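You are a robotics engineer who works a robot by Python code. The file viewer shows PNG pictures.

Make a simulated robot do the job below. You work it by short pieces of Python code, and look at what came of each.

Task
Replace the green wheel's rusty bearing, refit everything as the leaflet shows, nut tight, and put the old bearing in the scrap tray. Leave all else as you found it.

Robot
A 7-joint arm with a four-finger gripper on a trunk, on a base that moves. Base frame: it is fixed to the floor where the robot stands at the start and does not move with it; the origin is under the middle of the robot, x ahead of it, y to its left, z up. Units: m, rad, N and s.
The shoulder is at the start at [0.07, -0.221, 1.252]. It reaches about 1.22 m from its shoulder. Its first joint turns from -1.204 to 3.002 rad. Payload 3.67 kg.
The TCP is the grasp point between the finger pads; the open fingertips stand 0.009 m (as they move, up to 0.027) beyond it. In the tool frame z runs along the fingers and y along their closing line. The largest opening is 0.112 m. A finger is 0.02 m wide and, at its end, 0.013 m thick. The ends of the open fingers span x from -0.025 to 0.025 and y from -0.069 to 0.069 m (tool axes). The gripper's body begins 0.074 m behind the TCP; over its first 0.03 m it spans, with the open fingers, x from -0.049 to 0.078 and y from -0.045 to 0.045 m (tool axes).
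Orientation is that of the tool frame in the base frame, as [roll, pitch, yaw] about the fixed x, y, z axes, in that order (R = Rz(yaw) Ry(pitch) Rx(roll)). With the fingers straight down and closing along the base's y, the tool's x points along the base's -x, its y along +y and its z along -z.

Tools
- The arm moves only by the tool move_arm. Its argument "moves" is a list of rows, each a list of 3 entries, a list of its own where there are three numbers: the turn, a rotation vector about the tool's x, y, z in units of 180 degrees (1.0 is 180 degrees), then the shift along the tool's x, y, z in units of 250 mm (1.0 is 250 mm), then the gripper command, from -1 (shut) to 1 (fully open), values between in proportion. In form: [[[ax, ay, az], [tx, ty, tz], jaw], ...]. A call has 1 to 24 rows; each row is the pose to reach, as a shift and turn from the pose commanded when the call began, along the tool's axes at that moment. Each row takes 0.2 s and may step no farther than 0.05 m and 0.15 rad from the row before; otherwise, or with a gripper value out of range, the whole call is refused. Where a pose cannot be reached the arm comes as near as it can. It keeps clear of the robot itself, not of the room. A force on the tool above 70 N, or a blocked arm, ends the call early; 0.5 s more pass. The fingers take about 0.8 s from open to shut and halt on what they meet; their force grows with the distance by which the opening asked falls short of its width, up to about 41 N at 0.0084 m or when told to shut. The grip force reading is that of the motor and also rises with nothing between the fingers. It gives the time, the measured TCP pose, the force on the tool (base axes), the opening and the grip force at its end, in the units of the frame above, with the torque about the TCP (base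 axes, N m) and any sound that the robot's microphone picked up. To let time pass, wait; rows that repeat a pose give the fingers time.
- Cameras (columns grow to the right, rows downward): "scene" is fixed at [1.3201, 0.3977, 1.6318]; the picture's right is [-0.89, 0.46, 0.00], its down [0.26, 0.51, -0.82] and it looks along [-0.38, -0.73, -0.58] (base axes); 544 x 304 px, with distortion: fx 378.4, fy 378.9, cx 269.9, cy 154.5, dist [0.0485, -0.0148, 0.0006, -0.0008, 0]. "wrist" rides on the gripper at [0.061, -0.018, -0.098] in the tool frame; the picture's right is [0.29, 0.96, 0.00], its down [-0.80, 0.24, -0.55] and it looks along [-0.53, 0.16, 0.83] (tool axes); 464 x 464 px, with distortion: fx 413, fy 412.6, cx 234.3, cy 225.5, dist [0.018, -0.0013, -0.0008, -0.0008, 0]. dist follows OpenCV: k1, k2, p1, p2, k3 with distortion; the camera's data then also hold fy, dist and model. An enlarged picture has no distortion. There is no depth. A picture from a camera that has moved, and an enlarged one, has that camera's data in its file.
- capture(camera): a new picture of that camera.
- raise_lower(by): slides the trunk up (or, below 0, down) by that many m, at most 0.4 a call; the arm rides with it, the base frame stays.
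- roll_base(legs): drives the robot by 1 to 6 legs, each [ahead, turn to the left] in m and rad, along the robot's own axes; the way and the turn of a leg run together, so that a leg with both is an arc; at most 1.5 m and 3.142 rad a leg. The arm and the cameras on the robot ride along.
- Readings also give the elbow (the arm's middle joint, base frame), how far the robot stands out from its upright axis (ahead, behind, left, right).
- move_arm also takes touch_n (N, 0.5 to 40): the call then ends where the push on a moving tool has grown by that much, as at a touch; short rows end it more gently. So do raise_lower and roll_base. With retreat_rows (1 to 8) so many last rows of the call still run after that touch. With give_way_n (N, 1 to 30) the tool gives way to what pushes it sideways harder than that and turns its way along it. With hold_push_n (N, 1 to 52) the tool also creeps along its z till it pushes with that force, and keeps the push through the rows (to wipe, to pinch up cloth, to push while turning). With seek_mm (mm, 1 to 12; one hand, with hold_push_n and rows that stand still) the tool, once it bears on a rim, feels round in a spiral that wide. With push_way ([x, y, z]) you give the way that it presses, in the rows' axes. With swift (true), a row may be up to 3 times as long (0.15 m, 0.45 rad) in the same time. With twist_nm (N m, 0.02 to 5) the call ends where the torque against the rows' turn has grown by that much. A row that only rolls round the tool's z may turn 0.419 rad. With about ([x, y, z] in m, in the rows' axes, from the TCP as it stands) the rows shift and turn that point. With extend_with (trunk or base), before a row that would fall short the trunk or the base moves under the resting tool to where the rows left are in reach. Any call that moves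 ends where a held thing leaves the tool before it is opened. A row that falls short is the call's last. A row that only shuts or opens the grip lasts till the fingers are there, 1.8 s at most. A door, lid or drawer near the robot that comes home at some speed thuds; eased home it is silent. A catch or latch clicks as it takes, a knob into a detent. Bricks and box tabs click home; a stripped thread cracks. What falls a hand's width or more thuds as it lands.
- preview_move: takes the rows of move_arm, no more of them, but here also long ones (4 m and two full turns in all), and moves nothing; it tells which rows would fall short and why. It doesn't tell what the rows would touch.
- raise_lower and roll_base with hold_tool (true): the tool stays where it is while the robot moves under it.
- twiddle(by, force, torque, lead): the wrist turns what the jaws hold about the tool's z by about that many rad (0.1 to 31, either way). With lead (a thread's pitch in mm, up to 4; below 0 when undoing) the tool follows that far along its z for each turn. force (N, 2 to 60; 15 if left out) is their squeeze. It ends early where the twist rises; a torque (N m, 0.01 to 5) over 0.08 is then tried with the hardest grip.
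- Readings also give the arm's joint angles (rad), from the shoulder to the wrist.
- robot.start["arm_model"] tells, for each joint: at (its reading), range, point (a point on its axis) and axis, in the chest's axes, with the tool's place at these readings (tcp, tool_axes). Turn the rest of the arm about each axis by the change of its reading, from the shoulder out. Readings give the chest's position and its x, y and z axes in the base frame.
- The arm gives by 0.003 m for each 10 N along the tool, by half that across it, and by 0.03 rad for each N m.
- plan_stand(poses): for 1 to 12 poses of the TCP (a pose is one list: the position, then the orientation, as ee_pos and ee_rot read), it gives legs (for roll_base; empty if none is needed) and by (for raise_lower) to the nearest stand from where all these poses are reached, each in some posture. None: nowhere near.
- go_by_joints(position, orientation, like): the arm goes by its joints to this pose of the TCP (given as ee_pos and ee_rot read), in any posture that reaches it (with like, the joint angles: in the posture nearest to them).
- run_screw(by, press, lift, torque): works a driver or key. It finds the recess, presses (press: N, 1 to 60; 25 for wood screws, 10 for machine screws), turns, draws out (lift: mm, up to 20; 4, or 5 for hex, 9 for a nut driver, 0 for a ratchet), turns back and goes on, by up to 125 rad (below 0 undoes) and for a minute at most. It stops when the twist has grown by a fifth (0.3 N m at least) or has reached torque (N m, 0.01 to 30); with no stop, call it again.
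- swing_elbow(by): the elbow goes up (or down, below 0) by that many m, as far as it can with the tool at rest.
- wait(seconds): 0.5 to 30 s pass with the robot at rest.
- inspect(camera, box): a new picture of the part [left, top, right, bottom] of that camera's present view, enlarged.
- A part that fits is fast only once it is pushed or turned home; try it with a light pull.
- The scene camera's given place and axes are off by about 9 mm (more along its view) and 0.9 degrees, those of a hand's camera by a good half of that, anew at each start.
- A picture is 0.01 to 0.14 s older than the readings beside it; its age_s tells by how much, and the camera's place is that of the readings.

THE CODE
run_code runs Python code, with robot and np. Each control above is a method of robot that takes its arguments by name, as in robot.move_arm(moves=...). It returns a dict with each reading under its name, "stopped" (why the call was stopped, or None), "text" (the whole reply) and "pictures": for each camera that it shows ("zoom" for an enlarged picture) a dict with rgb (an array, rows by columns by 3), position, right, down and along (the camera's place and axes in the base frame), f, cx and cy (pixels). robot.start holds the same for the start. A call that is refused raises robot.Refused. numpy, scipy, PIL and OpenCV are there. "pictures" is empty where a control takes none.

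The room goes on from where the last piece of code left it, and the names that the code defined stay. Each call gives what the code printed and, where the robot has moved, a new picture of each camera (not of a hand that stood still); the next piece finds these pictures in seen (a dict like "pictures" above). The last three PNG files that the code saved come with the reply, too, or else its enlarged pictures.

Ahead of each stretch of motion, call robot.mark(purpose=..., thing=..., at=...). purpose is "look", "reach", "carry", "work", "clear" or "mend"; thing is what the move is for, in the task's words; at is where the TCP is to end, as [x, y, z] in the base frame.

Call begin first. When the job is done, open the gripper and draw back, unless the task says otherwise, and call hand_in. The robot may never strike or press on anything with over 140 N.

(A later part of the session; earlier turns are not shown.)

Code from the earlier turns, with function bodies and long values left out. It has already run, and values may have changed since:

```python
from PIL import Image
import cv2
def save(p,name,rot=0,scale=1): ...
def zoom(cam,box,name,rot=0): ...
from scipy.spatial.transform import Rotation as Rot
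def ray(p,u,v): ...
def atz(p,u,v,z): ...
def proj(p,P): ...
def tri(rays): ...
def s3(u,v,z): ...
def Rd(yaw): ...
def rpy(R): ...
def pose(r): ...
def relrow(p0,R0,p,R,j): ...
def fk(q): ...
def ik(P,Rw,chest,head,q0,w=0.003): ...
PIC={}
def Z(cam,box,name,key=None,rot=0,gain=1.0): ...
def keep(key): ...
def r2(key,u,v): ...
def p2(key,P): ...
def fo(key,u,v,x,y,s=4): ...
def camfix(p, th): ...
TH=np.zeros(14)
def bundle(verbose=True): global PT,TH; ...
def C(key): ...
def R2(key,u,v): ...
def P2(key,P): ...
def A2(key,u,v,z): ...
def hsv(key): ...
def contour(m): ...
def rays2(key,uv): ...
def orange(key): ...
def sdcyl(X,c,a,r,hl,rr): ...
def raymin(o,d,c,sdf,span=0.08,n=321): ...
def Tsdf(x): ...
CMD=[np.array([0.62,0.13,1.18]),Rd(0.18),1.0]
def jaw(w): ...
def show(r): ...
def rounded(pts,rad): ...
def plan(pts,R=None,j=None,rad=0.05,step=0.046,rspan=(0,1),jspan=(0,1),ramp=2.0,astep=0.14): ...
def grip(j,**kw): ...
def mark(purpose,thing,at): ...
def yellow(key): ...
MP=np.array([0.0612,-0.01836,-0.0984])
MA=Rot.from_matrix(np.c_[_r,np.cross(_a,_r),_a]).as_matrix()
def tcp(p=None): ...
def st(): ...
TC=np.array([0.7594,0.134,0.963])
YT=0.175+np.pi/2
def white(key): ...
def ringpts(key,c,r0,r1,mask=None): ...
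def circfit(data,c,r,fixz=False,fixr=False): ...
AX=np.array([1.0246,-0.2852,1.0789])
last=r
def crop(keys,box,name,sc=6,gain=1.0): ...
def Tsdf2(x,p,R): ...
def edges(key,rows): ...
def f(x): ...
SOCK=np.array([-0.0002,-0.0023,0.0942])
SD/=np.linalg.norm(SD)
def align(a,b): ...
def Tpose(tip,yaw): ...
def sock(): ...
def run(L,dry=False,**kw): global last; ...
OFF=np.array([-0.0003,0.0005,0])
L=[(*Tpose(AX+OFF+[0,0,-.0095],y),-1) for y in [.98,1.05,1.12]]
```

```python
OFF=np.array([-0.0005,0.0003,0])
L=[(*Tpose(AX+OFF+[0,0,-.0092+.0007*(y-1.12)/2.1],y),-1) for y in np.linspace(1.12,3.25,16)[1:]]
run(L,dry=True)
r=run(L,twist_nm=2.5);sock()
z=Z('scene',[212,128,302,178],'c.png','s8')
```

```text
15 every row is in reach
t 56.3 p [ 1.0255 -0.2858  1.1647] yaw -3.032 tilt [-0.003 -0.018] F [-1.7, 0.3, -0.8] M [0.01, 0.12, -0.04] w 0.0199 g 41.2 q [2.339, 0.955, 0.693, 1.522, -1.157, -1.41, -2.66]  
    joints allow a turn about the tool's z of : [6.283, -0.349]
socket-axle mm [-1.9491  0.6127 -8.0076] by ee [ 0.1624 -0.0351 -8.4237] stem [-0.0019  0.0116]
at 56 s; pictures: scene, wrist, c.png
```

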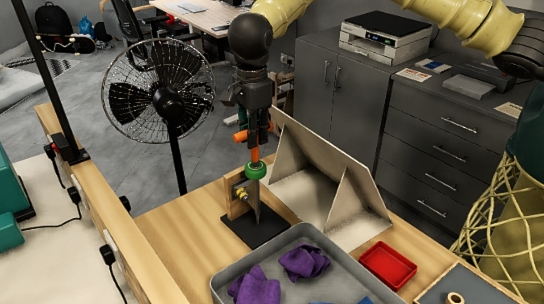

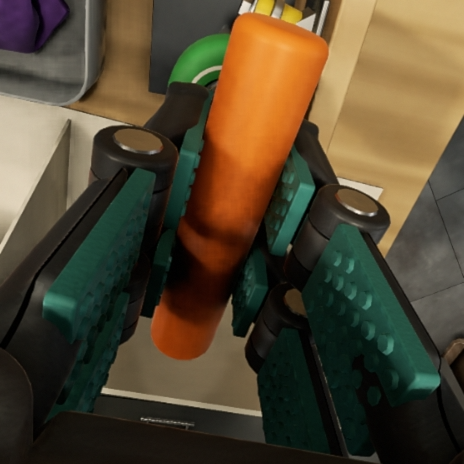

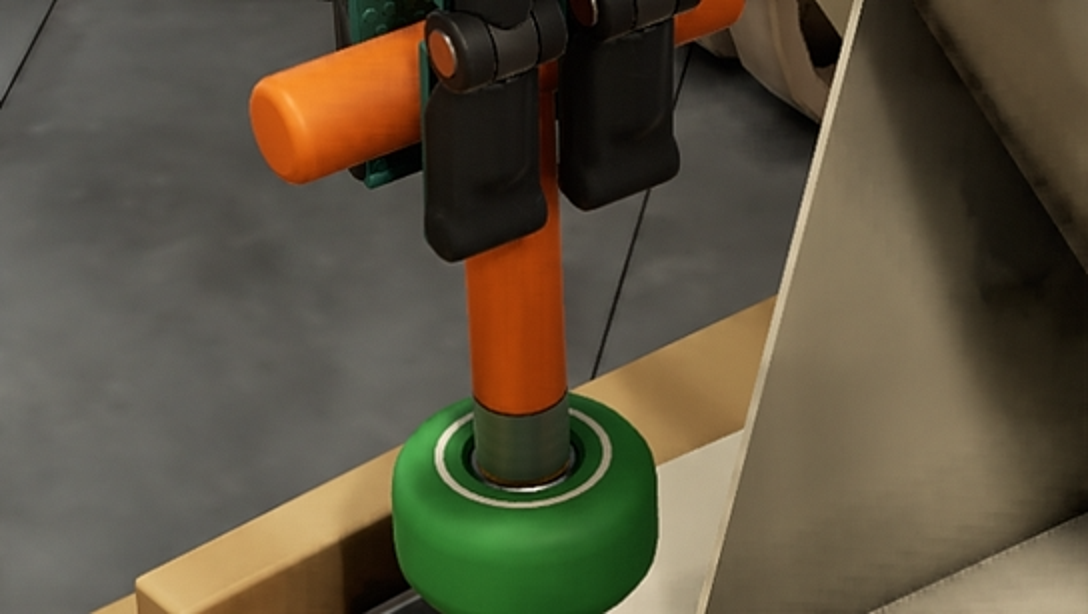

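```python
mark('carry','T-handle nut tool back to its holder',TC)
r=run(plan([CMD[0]+[0,0,.03]],step=.012));sock()
z=Z('scene',[212,128,302,178],'a.png','s9')
z=Z('wrist',[165,15,245,95],'b.png','w9')
crop(['s4b','s9'],[440,370,610,520],'c.png',7)
```

```text
t 57.6 p [ 1.0249 -0.2865  1.195 ] yaw -3.033 tilt [ 0.0004 -0.0217] F [-0.4, 0.0, -1.2] M [-0.06, 0.0, 0.02] w 0.0199 g 41.1 q [2.374, 0.944, 0.693, 1.508, -1.14, -1.445, -2.667]  
    joints allow a turn about the tool's z of : [6.283, -0.349]
socket-axle mm [-0.3485 -0.0961 23.4766] by ee [-0.115  -1.0782 21.8729] stem [0.0016 0.008 ]
at 58 s; pictures: scene, wrist, a.png, b.png, c.png
```

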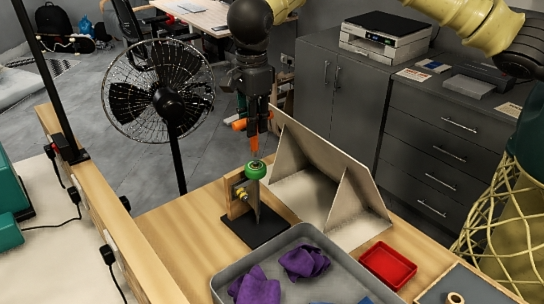

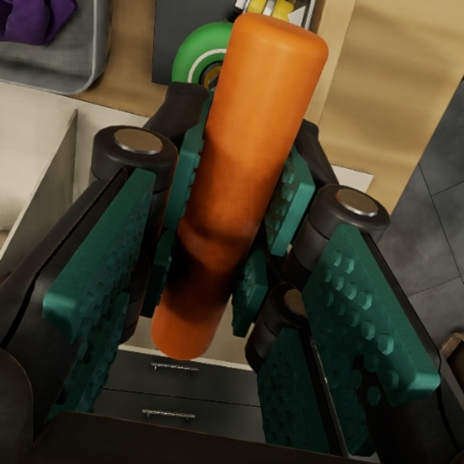

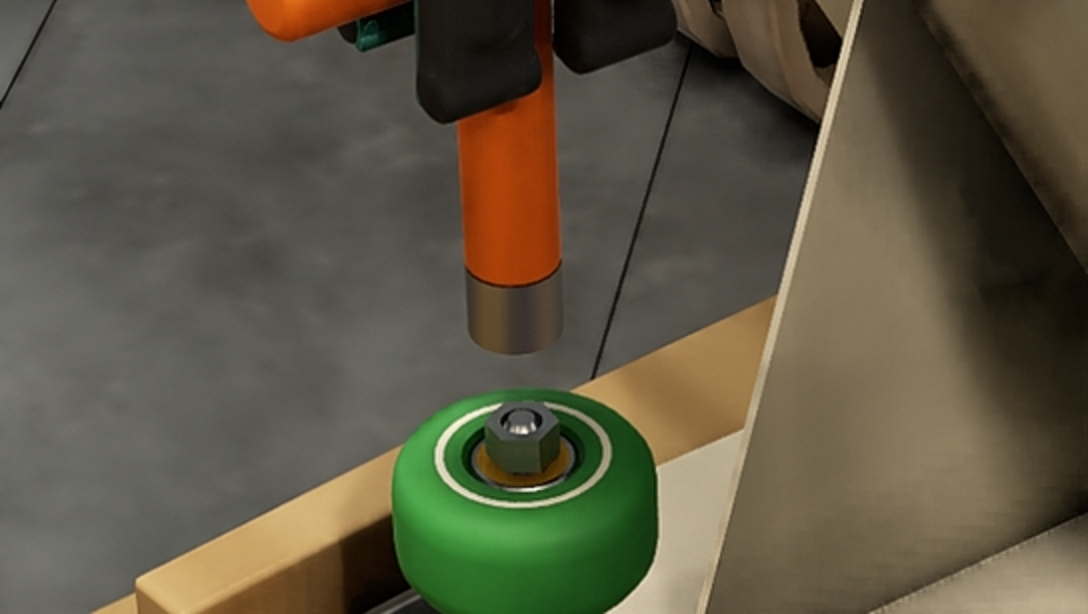

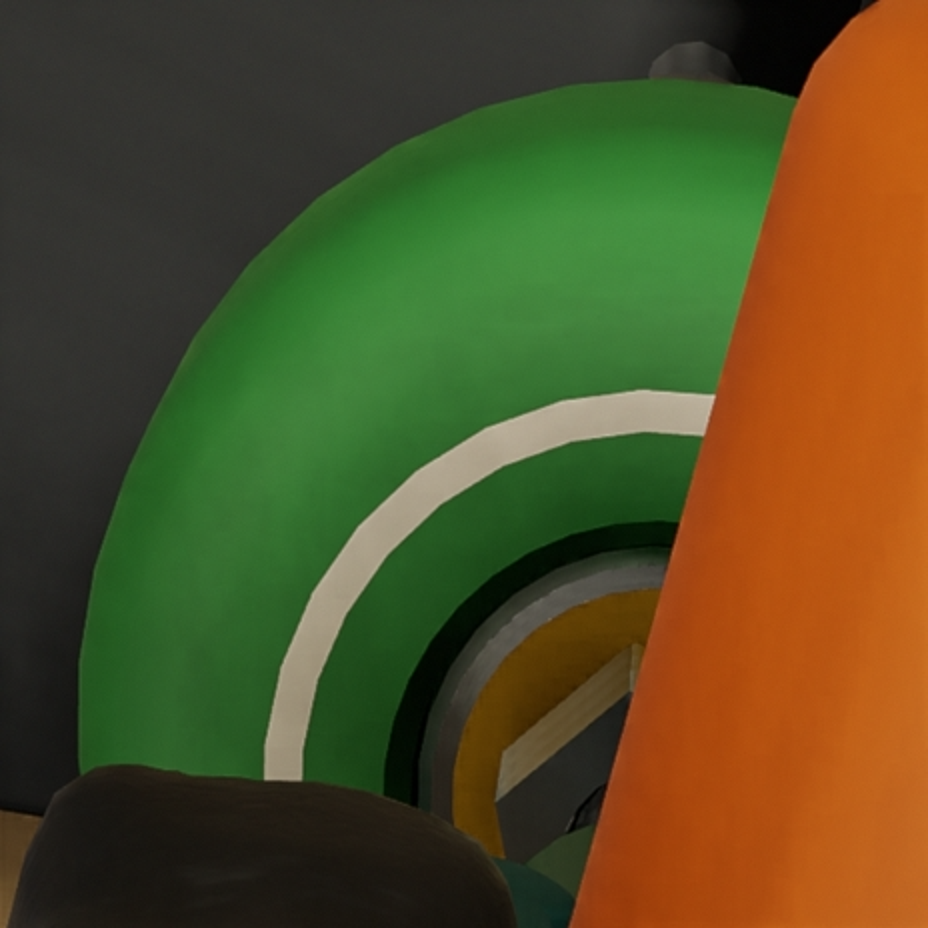

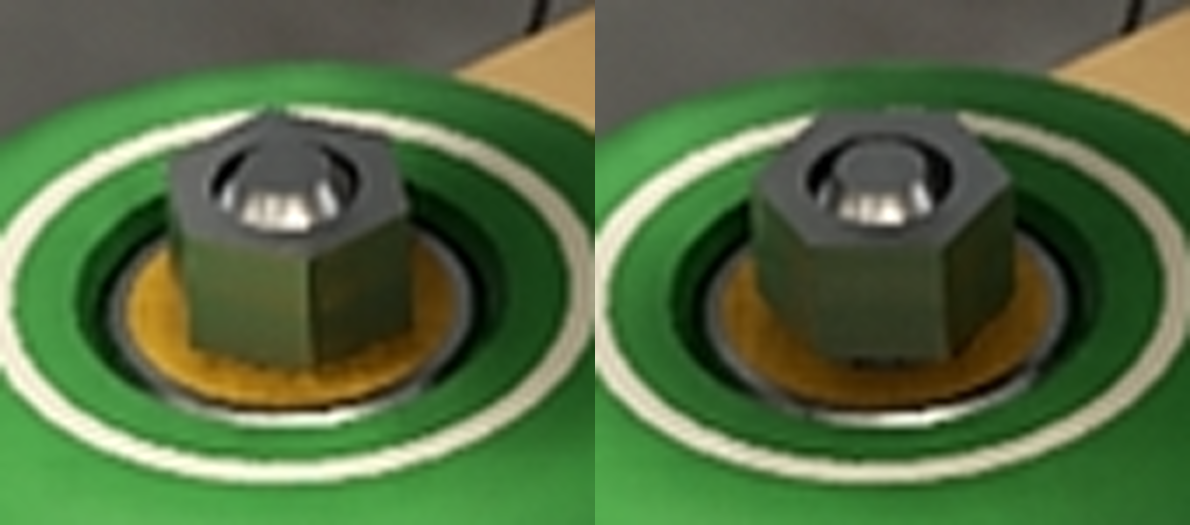

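```python
z=Z('scene',[410,253,500,304],'a.png','s9h')
HO=np.array([0.7593,0.1341,0.8963])
P,R=Tpose(HO+[0,0,.006],YT)
L=plan([CMD[0]+[0,0,.045],P+[0,0,.17],P],R,-1,rad=[.045,.13],rspan=(.03,.8),ramp=2.5)
run(L,dry=True)
r=run(L);p,R=st();print((p+R@SOCK-HO)*1000,(pose(r)[0]+pose(r)[1]@SOCK-HO)*1000)
z=Z('scene',[410,253,500,304],'b.png','s10h');print(P2('s10h',HO),P2('s10h',HO+[0,0,.006]))
```

```text
17 every row is in reach
t 62.2 p [0.7607 0.1284 0.9946] yaw 1.749 tilt [-0.0279  0.0051] F [0.3, 1.2, -1.5] M [0.0, -0.02, 0.0] w 0.0199 g 40.6 q [2.306, 0.244, 0.583, 2.042, -0.97, -0.695, -0.382]  
    joints allow a turn about the tool's z of : [2.967, -2.793]
TCP [0.7594 0.1285 0.995 ] yaw 1.7492 tilt [-0.0284  0.0062] err mm [-0.4424 -5.1312 -1.5064]
[-0.3665 -4.431   4.4995] [ 0.9957 -4.6121  4.0789]
[549.6041 548.7529] [558.5068 528.6724]
at 62 s; pictures: scene, wrist, a.png, b.png
```

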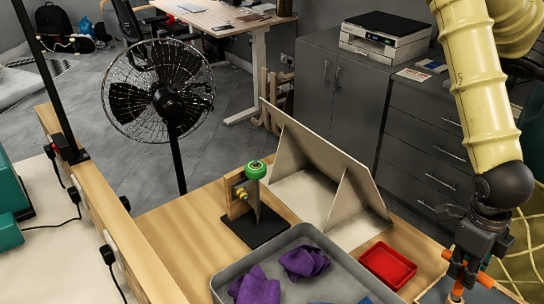

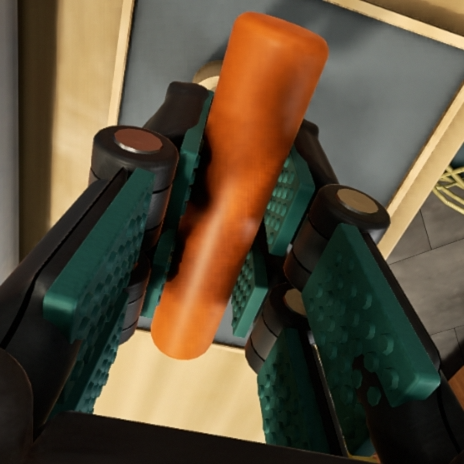

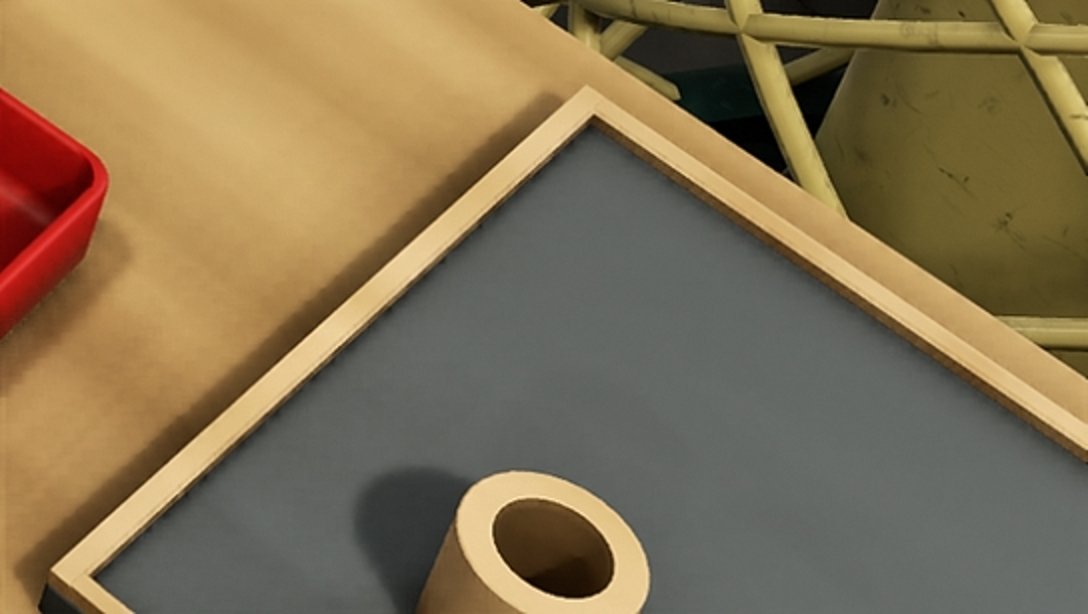

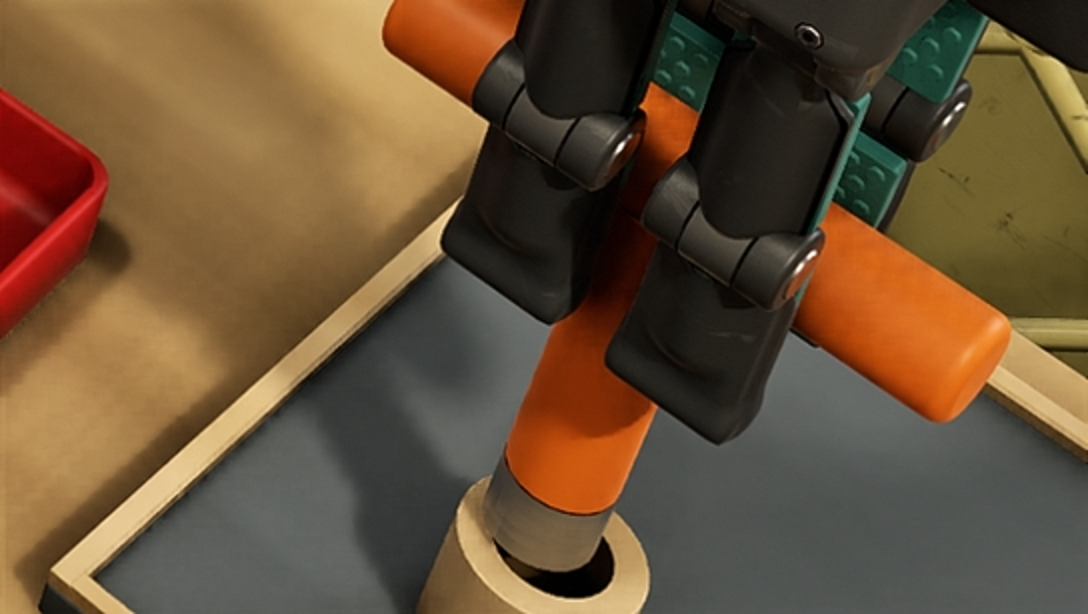

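```python
def skew(v): return np.array([[0,-v[2],v[1]],[v[2],0,-v[0]],[-v[1],v[0],0]])
KP=np.diag([.01**2]*3+[.02**2]*3)
def kprop(d):
    global KP
    F=np.eye(6);F[:3,3:]=-skew(d);KP=F@KP@F.T+np.diag([.0001**2]*3+[.0002**2]*3)
def kupd(pm,Rm,sp=.0006,sr=.003):
    global KP
    y=np.r_[pm-CMD[0],Rot.from_matrix(Rm@CMD[1].T).as_rotvec()]
    K=KP@np.linalg.inv(KP+np.diag([sp**2]*3+[sr**2]*3));dx=K@y;KP=(np.eye(6)-K)@KP
    CMD[0]=CMD[0]+dx[:3];CMD[1]=Rot.from_rotvec(dx[3:]).as_matrix()@CMD[1]
    print('   meas-cmd mm',np.round(y[:3]*1000,1),'mrad',np.round(y[3:]*1000,1),'-> corr',np.round(dx*1000,1))
def meas(r=None,pic=None):
    a,A=tcp(pic);b,B=pose(r or last) if pic is None else pic['ee']
    return (a+b)/2,Rot.from_matrix([A,B]).mean().as_matrix()
def kreset():
    global KP
    CMD[0],CMD[1]=meas();KP=np.diag([.001**2]*3+[.005**2]*3)
def run(L,dry=False,free=True,**kw):
    global last,KP
    for i in range(0,len(L),24):
        part=L[i:i+24]
        rows=[relrow(CMD[0],CMD[1],p,R,np.clip(j,-1,1)) for p,R,j in part]
        if dry: print(len(L),robot.preview_move(moves=rows)['text']);return
        p0=CMD[0].copy()
        r=robot.move_arm(moves=rows,**kw);last=r;show(r)
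        pm,Rm=meas()
        if r['stopped']:
            best=None;seq=[tuple(CMD)]+list(part)
            for a,b in zip(seq[:-1],seq[1:]):
                rv=Rot.from_matrix(a[1].T@b[1]).as_rotvec()
                for t in np.linspace(0,1,41):
                    p=a[0]+(b[0]-a[0])*t;R=a[1]@Rot.from_rotvec(rv*t).as_matrix()
                    e=np.hypot(np.linalg.norm(p-pm),.05*Rot.from_matrix(R.T@Rm).magnitude())
                    if best is None or e<best[0]: best=(e,p,R,b[2])
            CMD[:]=best[1:];KP=KP+np.diag([.0003**2,.0003**2,.002**2,.001**2,.001**2,.003**2])
        else: CMD[:]=[part[-1][0].copy(),part[-1][1].copy(),part[-1][2]]
        if any(k in kw for k in ['hold_push_n','give_way_n']):
            CMD[0][2]=pm[2]-0.0003*r['contact_force'][2];KP[2,2]+=.002**2
            if 'seek_mm' in kw or 'give_way_n' in kw: CMD[0][:2]=pm[:2];KP=KP+np.diag([.001**2]*3+[.003**2]*3)
        kprop(CMD[0]-p0)
        if free and np.linalg.norm(r['contact_force'])<3: kupd(pm,Rm)
        else: print('   meas-cmd mm',np.round((pm-CMD[0])*1000,1))
        if r['stopped']: break
    return r
# replay the last leg through the filter
Pn,Rn=CMD[0].copy(),CMD[1].copy()
Pa,Ra=Tpose(AX+OFF+[0,0,-.0092+.0007*2.13/2.1+.03],3.25)
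CMD[0],CMD[1]=Pa.copy(),Ra.copy();kupd(*meas(pic=PIC['w9']))
d=CMD[1]@Ra.T@(Pn-Pa);CMD[0]=CMD[0]+d;CMD[1]=CMD[1]@Ra.T@Rn;kprop(d);kupd(*meas())
HO=A2('s9h',553,548.5,.8963);print(HO,CMD[0]+CMD[1]@SOCK,P2('s10h',CMD[0]+CMD[1]@SOCK))
```

```text
meas-cmd mm [ 0.1 -1.6  1.2] mrad [ 7.8 -1.4  0.3] -> corr [ 0.1 -1.6  1.2  7.6 -1.4  0.3]
   meas-cmd mm [-0.1 -5.  -5.7] mrad [-0.7  0.3  2.8] -> corr [-0.4 -3.7 -4.9 -7.5 -3.4  3.6]
[0.7587 0.1343 0.8963] [0.7596 0.1302 0.9014] [538.3107 515.3658]
at 62 s; pictures: none, as the robot has not moved
```

```python
def circ(c,r,ax=(0,0,1),n=48):
    ax=np.array(ax,float);a=np.cross(ax,[1,0,0]);a/=np.linalg.norm(a);b=np.cross(ax,a)
    return [np.array(c)+r*(np.cos(t)*a+np.sin(t)*b) for t in np.linspace(0,2*np.pi,n,endpoint=False)]
def overlay(key,Ps,name,box=None,sc=2,gain=1.3):
    im=PIC[key]['rgb'];im=(255*(im/255.)**(1/gain)).astype(np.uint8)
    im=cv2.resize(im,None,fx=2*sc,fy=2*sc,interpolation=cv2.INTER_CUBIC)
    for P in Ps:
        u=(P2(key,P)+.5)*sc-.5;cv2.circle(im,(int(u[0]*16),int(u[1]*16)),24,(0,255,255),-1,cv2.LINE_AA,4)
    if box: im=im[max(0,int(box[1]*sc)):int(box[3]*sc),max(0,int(box[0]*sc)):int(box[2]*sc)]
    Image.fromarray(im).save(name)
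p,R=meas()
overlay('s10h',circ(p+R@SOCK,.009,R@SD)+circ(p+R@(SOCK-.016*SD),.009,R@SD)+circ(HO,.016)+circ(p+R@[-.0475,.0003,-.0013],.01,R[:,0]),'a.png',[420,280,1040,614],2)
overlay('s9h',circ(HO,.01)+circ(HO,.016),'b.png',[420,440,700,614],3)
p,R=meas(pic=PIC['w9'])
overlay('s9',circ(p+R@SOCK,.009,R@SD)+circ(p+R@(SOCK-.016*SD),.009,R@SD),'c.png',[420,200,650,400],3)
```

```text
at 62 s; pictures: a.png, b.png, c.png
```

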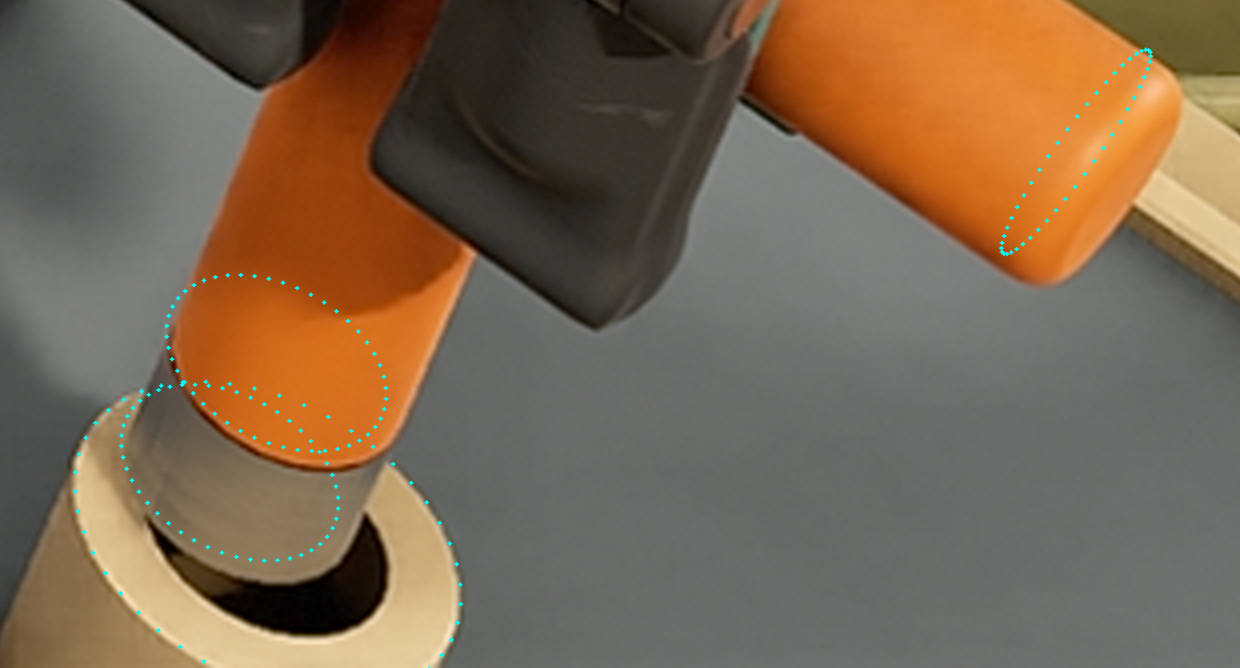

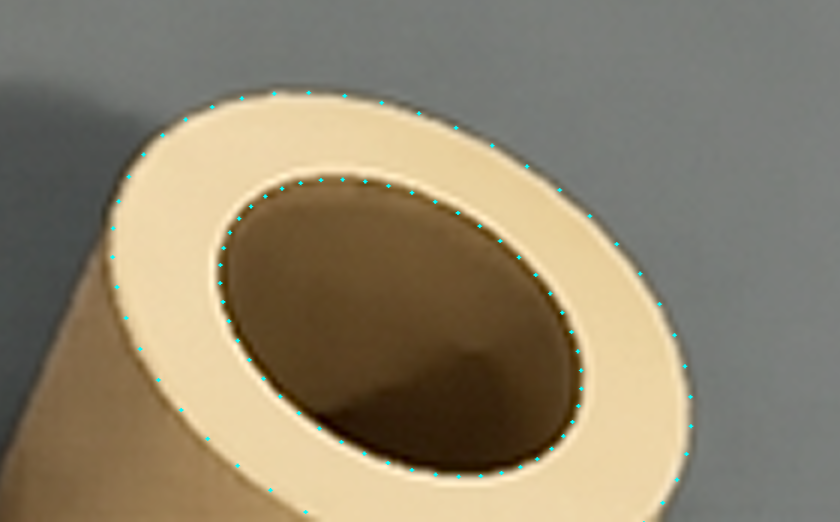

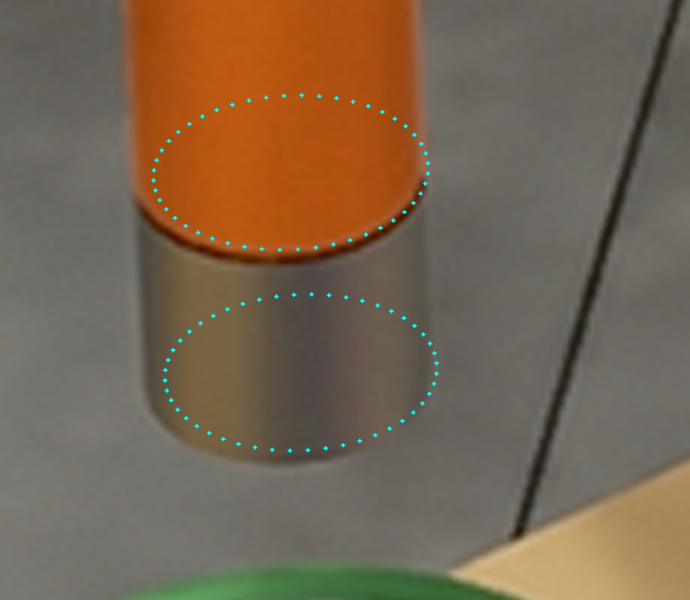

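```python
import functools
kupd=functools.partial(kupd,sp=.0008,sr=.005)
P=CMD[0]+[-.0011,.0036,-.001]
r=run(plan([P,P+[0,0,-.0325]],rad=.001,step=.004,ramp=1),touch_n=5);p,R=meas();print(p+R@SOCK)
z=Z('scene',[410,253,500,304],'b.png','s10h')
```

```text
t 63.5 p [0.7579 0.1343 0.9924] yaw 1.749 tilt [-0.0283  0.0071] F [0.1, 0.3, 0.4] M [-0.01, -0.02, 0.0] w 0.0199 g 41.1 q [2.302, 0.232, 0.586, 2.039, -0.967, -0.689, -0.375] STOP stopped in row 4: the force on the tool changed by as much as was asked; the commanded pose now lies on the row's line, as far along as the tool got
    joints allow a turn about the tool's z of : [2.967, -2.793]
    stopped in row 4 : the force on the tool changed by as much as was asked; the commanded pose now lies on the row's line, as far along as the tool got
   meas-cmd mm [-0.7  1.1  0.6] mrad [ 8.6  2.8 -0.2] -> corr [-0.2  0.4  0.5  1.1  0.3  0. ]
[0.7576 0.1357 0.8992]
at 64 s; pictures: scene, wrist, b.png
```

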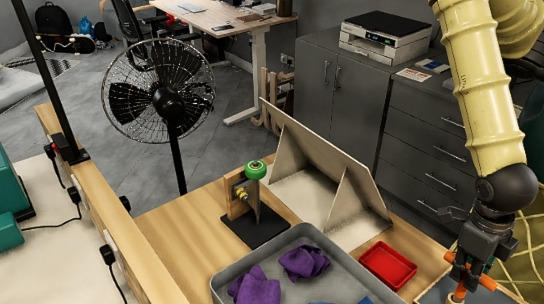

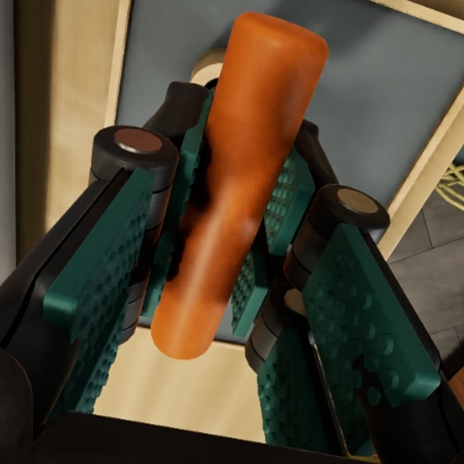

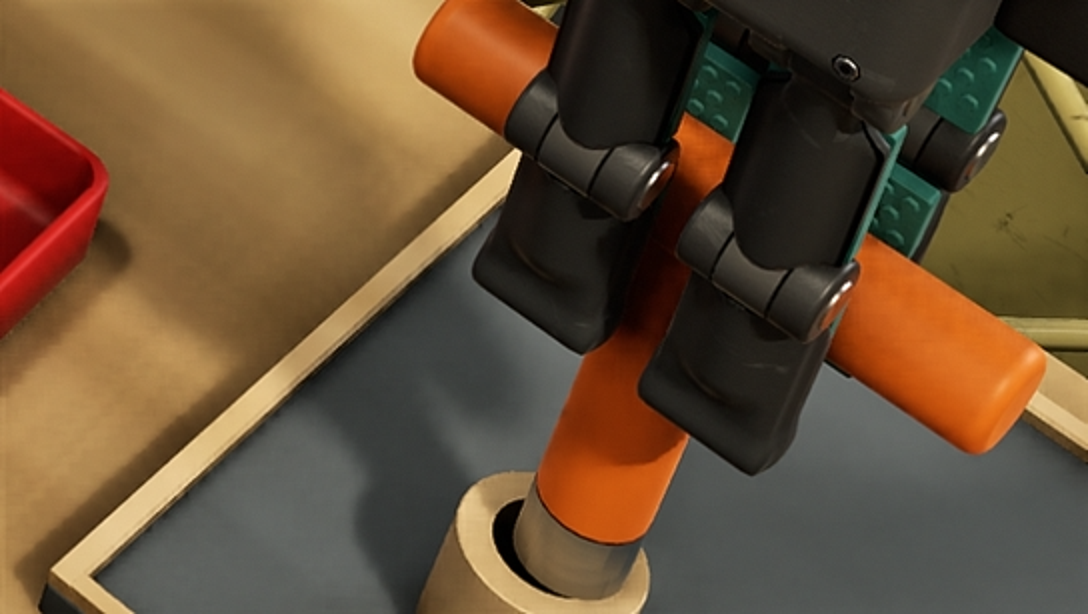

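```python
d=A2('s10h',553,548.5,.898)-A2('s10h',567,555.5,.898);print(d)
P=CMD[0]+d
L=[(P+[0,0,.0003],CMD[1],-1),(P,CMD[1],-1)]+[(P+[0,0,-z],CMD[1],-1) for z in [.002,.006,.011,.016,.021,.025,.028,.030,.032]]
r=run(L,touch_n=5);p,R=meas();print(p+R@SOCK)
z=Z('scene',[410,253,500,304],'b.png','s10h')
```

```text
[ 0.0011 -0.0022  0.    ]
t 65.0 p [0.7589 0.1336 0.9922] yaw 1.749 tilt [-0.0283  0.0071] F [0.3, 0.7, 0.5] M [0.05, 0.02, 0.02] w 0.0199 g 40.8 q [2.304, 0.232, 0.583, 2.039, -0.965, -0.688, -0.379] STOP stopped in row 5: the force on the tool changed by as much as was asked; the commanded pose now lies on the row's line, as far along as the tool got
    joints allow a turn about the tool's z of : [2.967, -2.793]
    stopped in row 5 : the force on the tool changed by as much as was asked; the commanded pose now lies on the row's line, as far along as the tool got
   meas-cmd mm [-0.4  0.5 -0.7] mrad [ 7.6  2.8 -0.1] -> corr [-0.1  0.2 -0.6  1.   0.3 -0. ]
[0.7576 0.1355 0.8984]
at 65 s; pictures: scene, wrist, b.png
```

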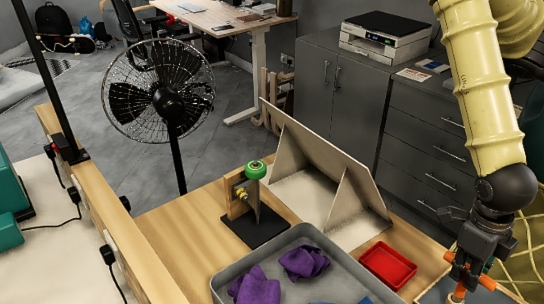

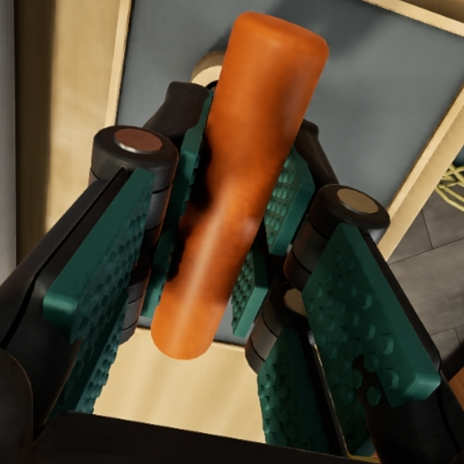

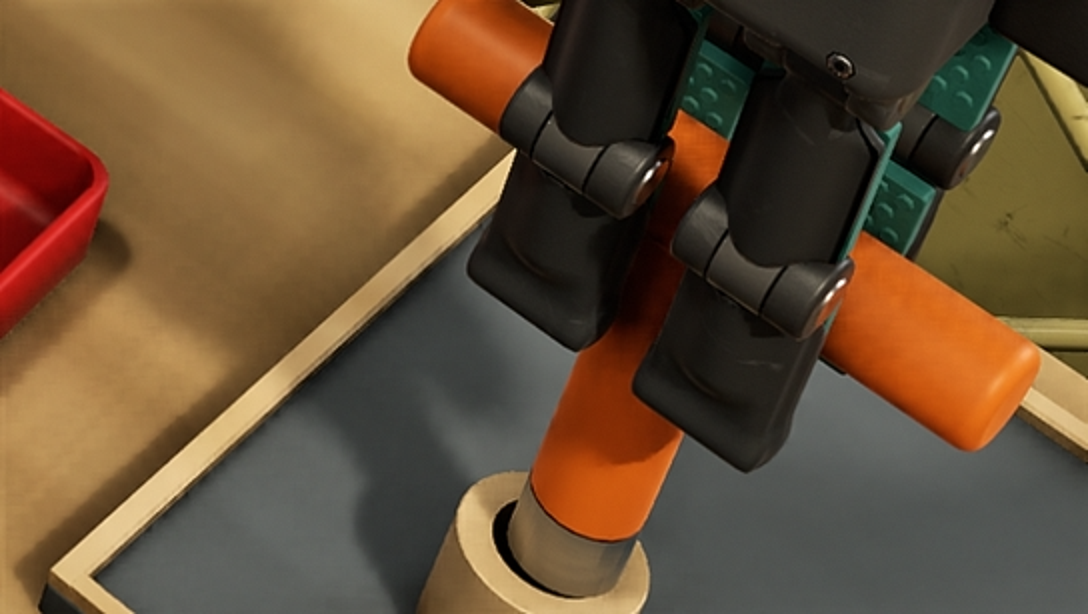

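```python
d=A2('s10h',553,548.5,.898)-A2('s10h',561.5,552.5,.898);print(d)
P=CMD[0]+d*1.15
L=[(P+[0,0,.0003],CMD[1],-1),(P,CMD[1],-1)]+[(P+[0,0,-z],CMD[1],-1) for z in [.002,.006,.011,.016,.021,.025,.028,.030,.032]]
r=run(L,touch_n=5);p,R=meas();print(p+R@SOCK)
z=Z('scene',[410,253,500,304],'b.png','s10h')
```

```text
[ 0.0007 -0.0013  0.    ]
t 66.4 p [0.76   0.1309 0.9934] yaw 1.749 tilt [-0.0244  0.0078] F [1.5, -0.3, 0.7] M [-0.05, -0.03, 0.02] w 0.0199 g 40.4 q [2.304, 0.236, 0.579, 2.039, -0.963, -0.686, -0.384] STOP stopped in row 4: the force on the tool changed by as much as was asked; the commanded pose now lies on the row's line, as far along as the tool got
    joints allow a turn about the tool's z of : [2.967, -2.793]
    stopped in row 4 : the force on the tool changed by as much as was asked; the commanded pose now lies on the row's line, as far along as the tool got
   meas-cmd mm [ 1.1 -1.1  0. ] mrad [6.4 0.9 0.2] -> corr [ 0.4 -0.3  0.   0.9 -0.   0.1]
[0.7599 0.1326 0.8988]
at 66 s; pictures: scene, wrist, b.png
```

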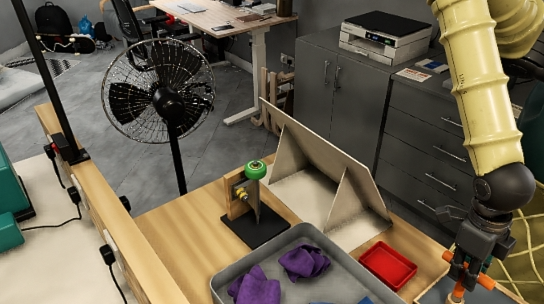

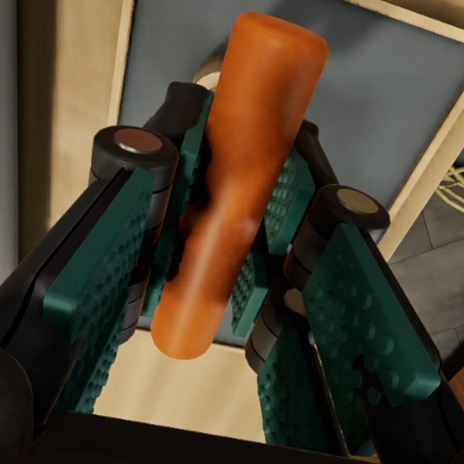

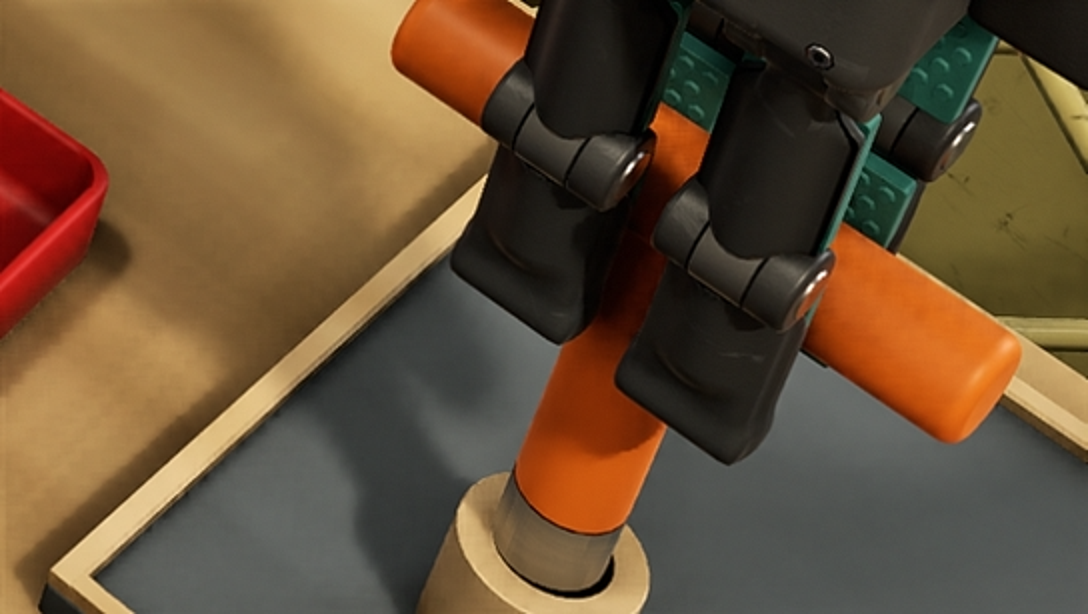

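```python
P=CMD[0]+[-.0009,.0013,.0006]
r=run([(P,CMD[1],-1)]*3);p,R=meas();print(p+R@SOCK)
z=Z('scene',[410,253,500,304],'b.png','s10h')
overlay('s10h',circ(HO+[0,0,.001],.0092)+circ(HO+[0,0,.017],.0092),'b.png',[420,400,700,614],3)
```

```text
t 67.3 p [0.759  0.1322 0.994 ] yaw 1.751 tilt [-0.0285  0.008 ] F [0.0, -0.2, -0.8] M [0.01, 0.01, -0.01] w 0.0199 g 41.1 q [2.306, 0.234, 0.583, 2.039, -0.96, -0.689, -0.382]  
    mean force : [0.0, 0.15, -0.93]
    joints allow a turn about the tool's z of : [2.967, -2.793]
   meas-cmd mm [ 0.1 -0.6  0.1] mrad [4.6 2.9 0.7] -> corr [ 0.  -0.2  0.   0.6  0.4  0.2]
[0.7582 0.134  0.8995]
at 67 s; pictures: scene, wrist, b.png
```

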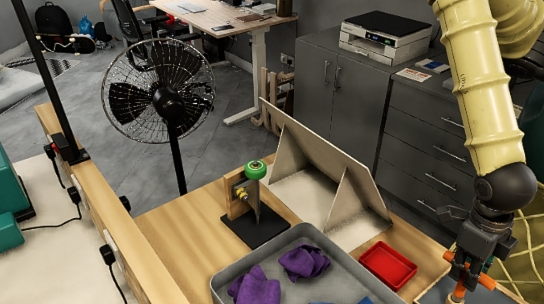

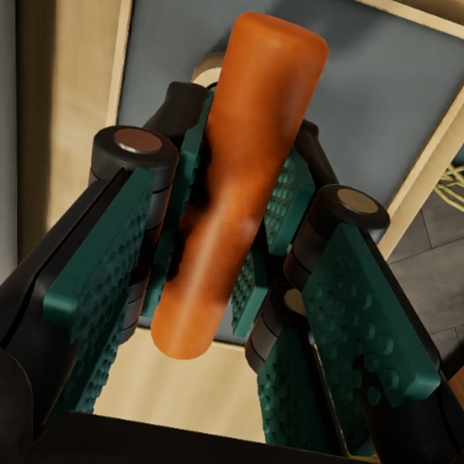

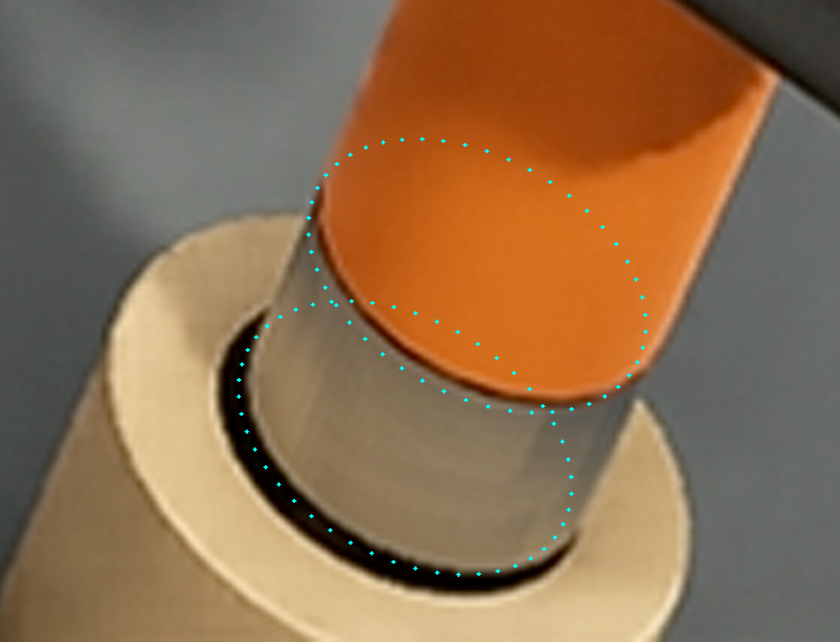

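```python
P=CMD[0]+[.0004,-.0002,0]
L=[(P+[0,0,-z],CMD[1],-1) for z in [0.0003,.002,.006,.011,.016,.021,.025,.028,.030,.032,.033]]
r=run(L,touch_n=5);p,R=meas();print(p+R@SOCK,CMD[0]+CMD[1]@SOCK)
z=Z('scene',[410,253,500,304],'b.png','s10h')
```

```text
t 68.5 p [0.7603 0.1336 0.9924] yaw 1.750 tilt [-0.0263  0.0074] F [0.5, -0.5, 0.9] M [0.0, -0.05, -0.01] w 0.0199 g 41.0 q [2.306, 0.23, 0.579, 2.039, -0.962, -0.684, -0.382] STOP stopped in row 4: the force on the tool changed by as much as was asked; the commanded pose now lies on the row's line, as far along as the tool got
    joints allow a turn about the tool's z of : [2.793, -2.793]
    stopped in row 4 : the force on the tool changed by as much as was asked; the commanded pose now lies on the row's line, as far along as the tool got
   meas-cmd mm [0.8 0.7 0. ] mrad [ 5.4  0.2 -0.2] -> corr [ 0.2  0.2  0.   0.8 -0.  -0.1]
[0.7596 0.1351 0.8986] [0.759  0.1341 0.8986]
at 69 s; pictures: scene, wrist, b.png
```

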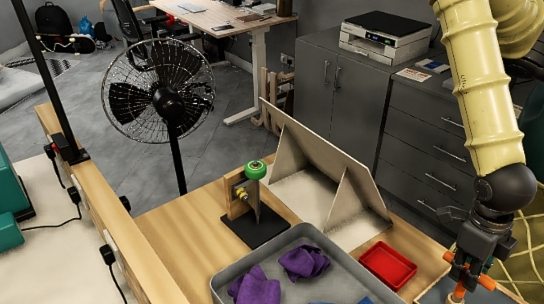

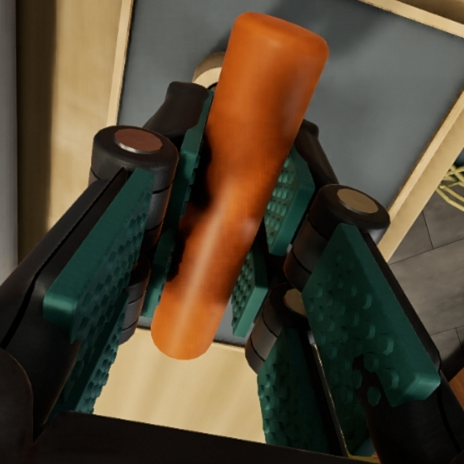

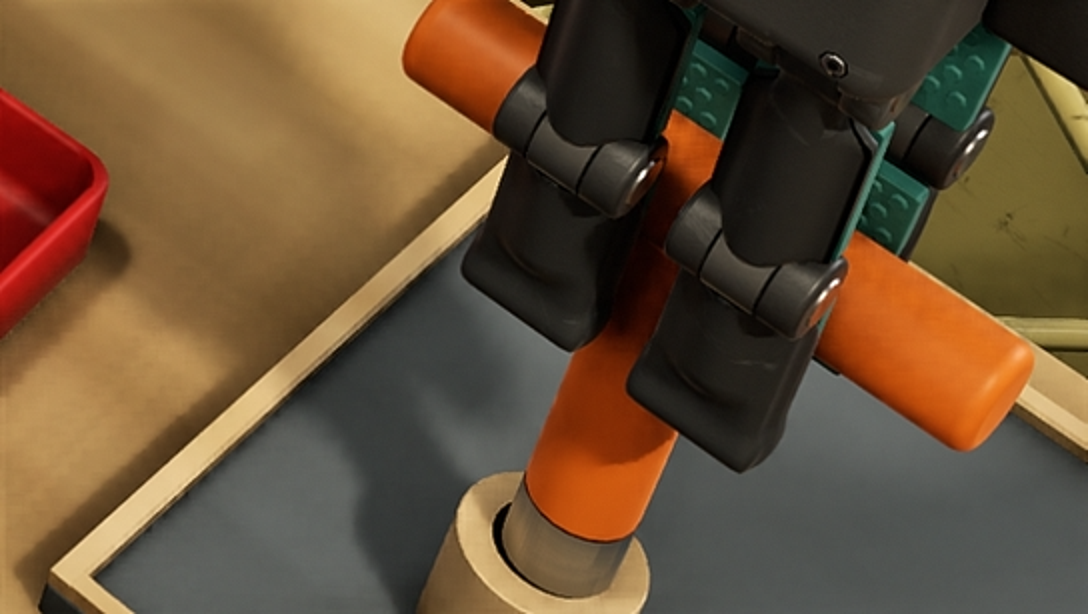

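```python
P=CMD[0]+[.0001,-.0007,0]
r=run([(P,CMD[1],-1)]*2)
r=run([(CMD[0],CMD[1],-1)]*6,hold_push_n=5,seek_mm=2);p,R=meas();print(p+R@SOCK,CMD[0]+CMD[1]@SOCK);print(r['text'])
z=Z('scene',[410,253,500,304],'b.png','s10h')
```

```text
t 69.2 p [0.7607 0.1334 0.9928] yaw 1.748 tilt [-0.0269  0.0053] F [0.9, 0.0, -0.7] M [0.01, -0.02, -0.03] w 0.0199 g 40.7 q [2.306, 0.23, 0.581, 2.037, -0.958, -0.688, -0.384]  
    joints allow a turn about the tool's z of : [2.967, -2.793]
   meas-cmd mm [0.7 1.3 0. ] mrad [ 3.   2.1 -1.1] -> corr [ 0.2  0.3  0.   0.4  0.3 -0.3]
t 89.8 p [0.7574 0.134  0.9616] yaw 1.739 tilt [-0.0201 -0.0044] F [1.6, -2.5, 3.9] M [-0.14, -0.08, 0.02] w 0.0199 g 40.7 q [2.29, 0.161, 0.522, 2.033, -0.944, -0.606, -0.374]  
    mean force : [0.18, -0.08, 3.19]
    joints allow a turn about the tool's z of : [2.793, -2.793]
    the tool went since the first touch : [-0.0017, 0.001, -0.0001]
   meas-cmd mm [0.  0.  1.2]
[0.7575 0.1345 0.8682] [0.757  0.1353 0.8671]
time_s: 89.8
ee_pos: [0.7574, 0.134, 0.9616]
ee_rot: [3.121, -0.001, -1.403]
contact_force: [1.6, -2.5, 3.9]
mean force: [0.18, -0.08, 3.19]
moment: [-0.14, -0.08, 0.02]
gripper_width: 0.0199
grip_force: 40.7
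joint angles: [2.29, 0.161, 0.522, 2.033, -0.944, -0.606, -0.374]
elbow: [0.6821, -0.1431, 1.5687]
joints allow a turn about the tool's z of: [2.793, -2.793]
the tool went since the first touch: [-0.0017, 0.001, -0.0001]
trunk travel left (down, up): [-0.701, 0.139]
robot x, y, heading: [0.1424, 0.0165, 0.245]
stands out: [0.689, 0.28, 0.3, 0.367]
chest position: [0.1462, 0.0175, 1.2532]
chest axes: [[0.9695, 0.2451, 0.0001], [-0.2451, 0.9695, -0.0004], [-0.0002, 0.0003, 1.0]]
at 90 s; pictures: scene, wrist, b.png
```

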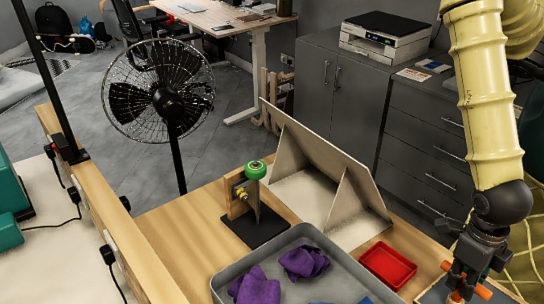

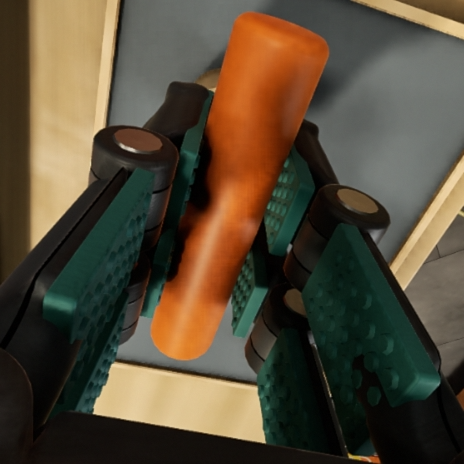

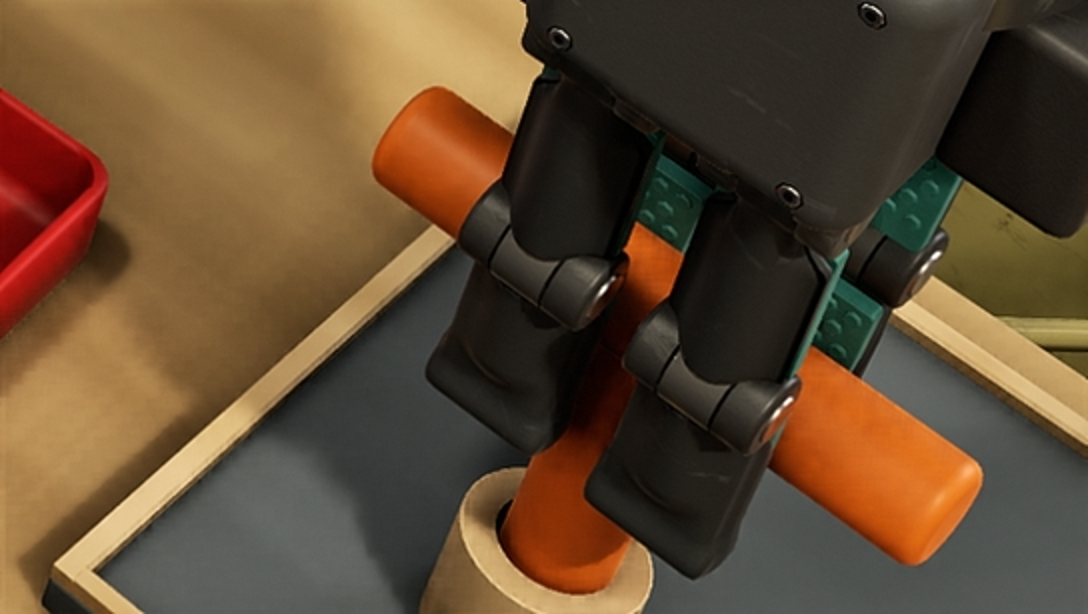

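```python
def ray_tool(key,u,v):
    p=PIC[key];A=MA@Rot.from_rotvec(TH[3:6]).as_matrix()
    d=A@np.array([((u+.5)/2-.5-p['cx'])/p['f'],((v+.5)/2-.5-p['cy'])/p['f'],1]);return MP+TH[:3],d/np.linalg.norm(d)
for u,v,x in [(684,264,.025),(633,372,.005),(608,425,-.005),(567,513,-.025),(287,143,.025)]:
    o,d=ray_tool('w3m',u,v);print(o+d*(x-o[0])/d[0])
kreset()
mark('clear','T-handle nut tool',CMD[0]+[0,0,.06])
r=grip(jaw(.04))
YN=1.143
P=np.array([AX[0],AX[1],1.122])
L=plan([CMD[0]+[0,0,.2],P+[0,0,.06],P],Rd(YN),jaw(.034),rad=[.13,.05],rspan=(.15,.85),jspan=(.5,.8),ramp=2.5)
mark('reach','axle nut',[AX[0],AX[1],1.0985])
r=run(L);st()
z=Z('scene',[212,128,302,178],'a.png','s11')
z=Z('wrist',[150,90,310,250],'b.png','w11')
z=Z('scene',[410,253,500,304],'c.png','s11h')
```

```text
[0.025  0.0298 0.0214]
[0.005  0.0306 0.0239]
[-0.005   0.0301  0.0227]
[-0.025   0.0303  0.0233]
[ 0.025  -0.0293  0.0219]
t 90.9 p [0.7577 0.1338 0.9615] yaw 1.739 tilt [-0.0231 -0.0049] F [0.2, 0.0, -0.3] M [0.01, -0.02, -0.01] w 0.0397 g 0.0 q [2.29, 0.159, 0.522, 2.033, -0.942, -0.607, -0.374]  
    mean force : [0.02, -0.03, 0.41]
    joints allow a turn about the tool's z of : [2.793, -2.793]
   meas-cmd mm [ 0.3 -0.2 -0.2] mrad [-0.5  1.9  0.2] -> corr [ 0.2 -0.1 -0.1 -0.3  1.   0.1]
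t 95.5 p [ 1.0306 -0.2837  1.1163] yaw 1.158 tilt [-0.0052  0.0045] F [0.6, 0.6, 0.9] M [0.02, -0.01, -0.01] w 0.0338 g 0.1 q [2.452, 0.728, 0.253, 1.524, -0.824, -1.098, -0.737]  
    joints allow a turn about the tool's z of : [4.887, -2.443]
   meas-cmd mm [ 5.6  1.  -6.1] mrad [ 4.6  5.3 13.7] -> corr [ 4.9  1.1 -5.1  6.7  6.5  8.2]
TCP [ 1.0298 -0.2847  1.1155] yaw 1.1557 tilt [-0.0055  0.0046] err mm [ 0.3298 -0.6013 -1.3041]
at 96 s; pictures: scene, wrist, a.png, b.png, c.png
```

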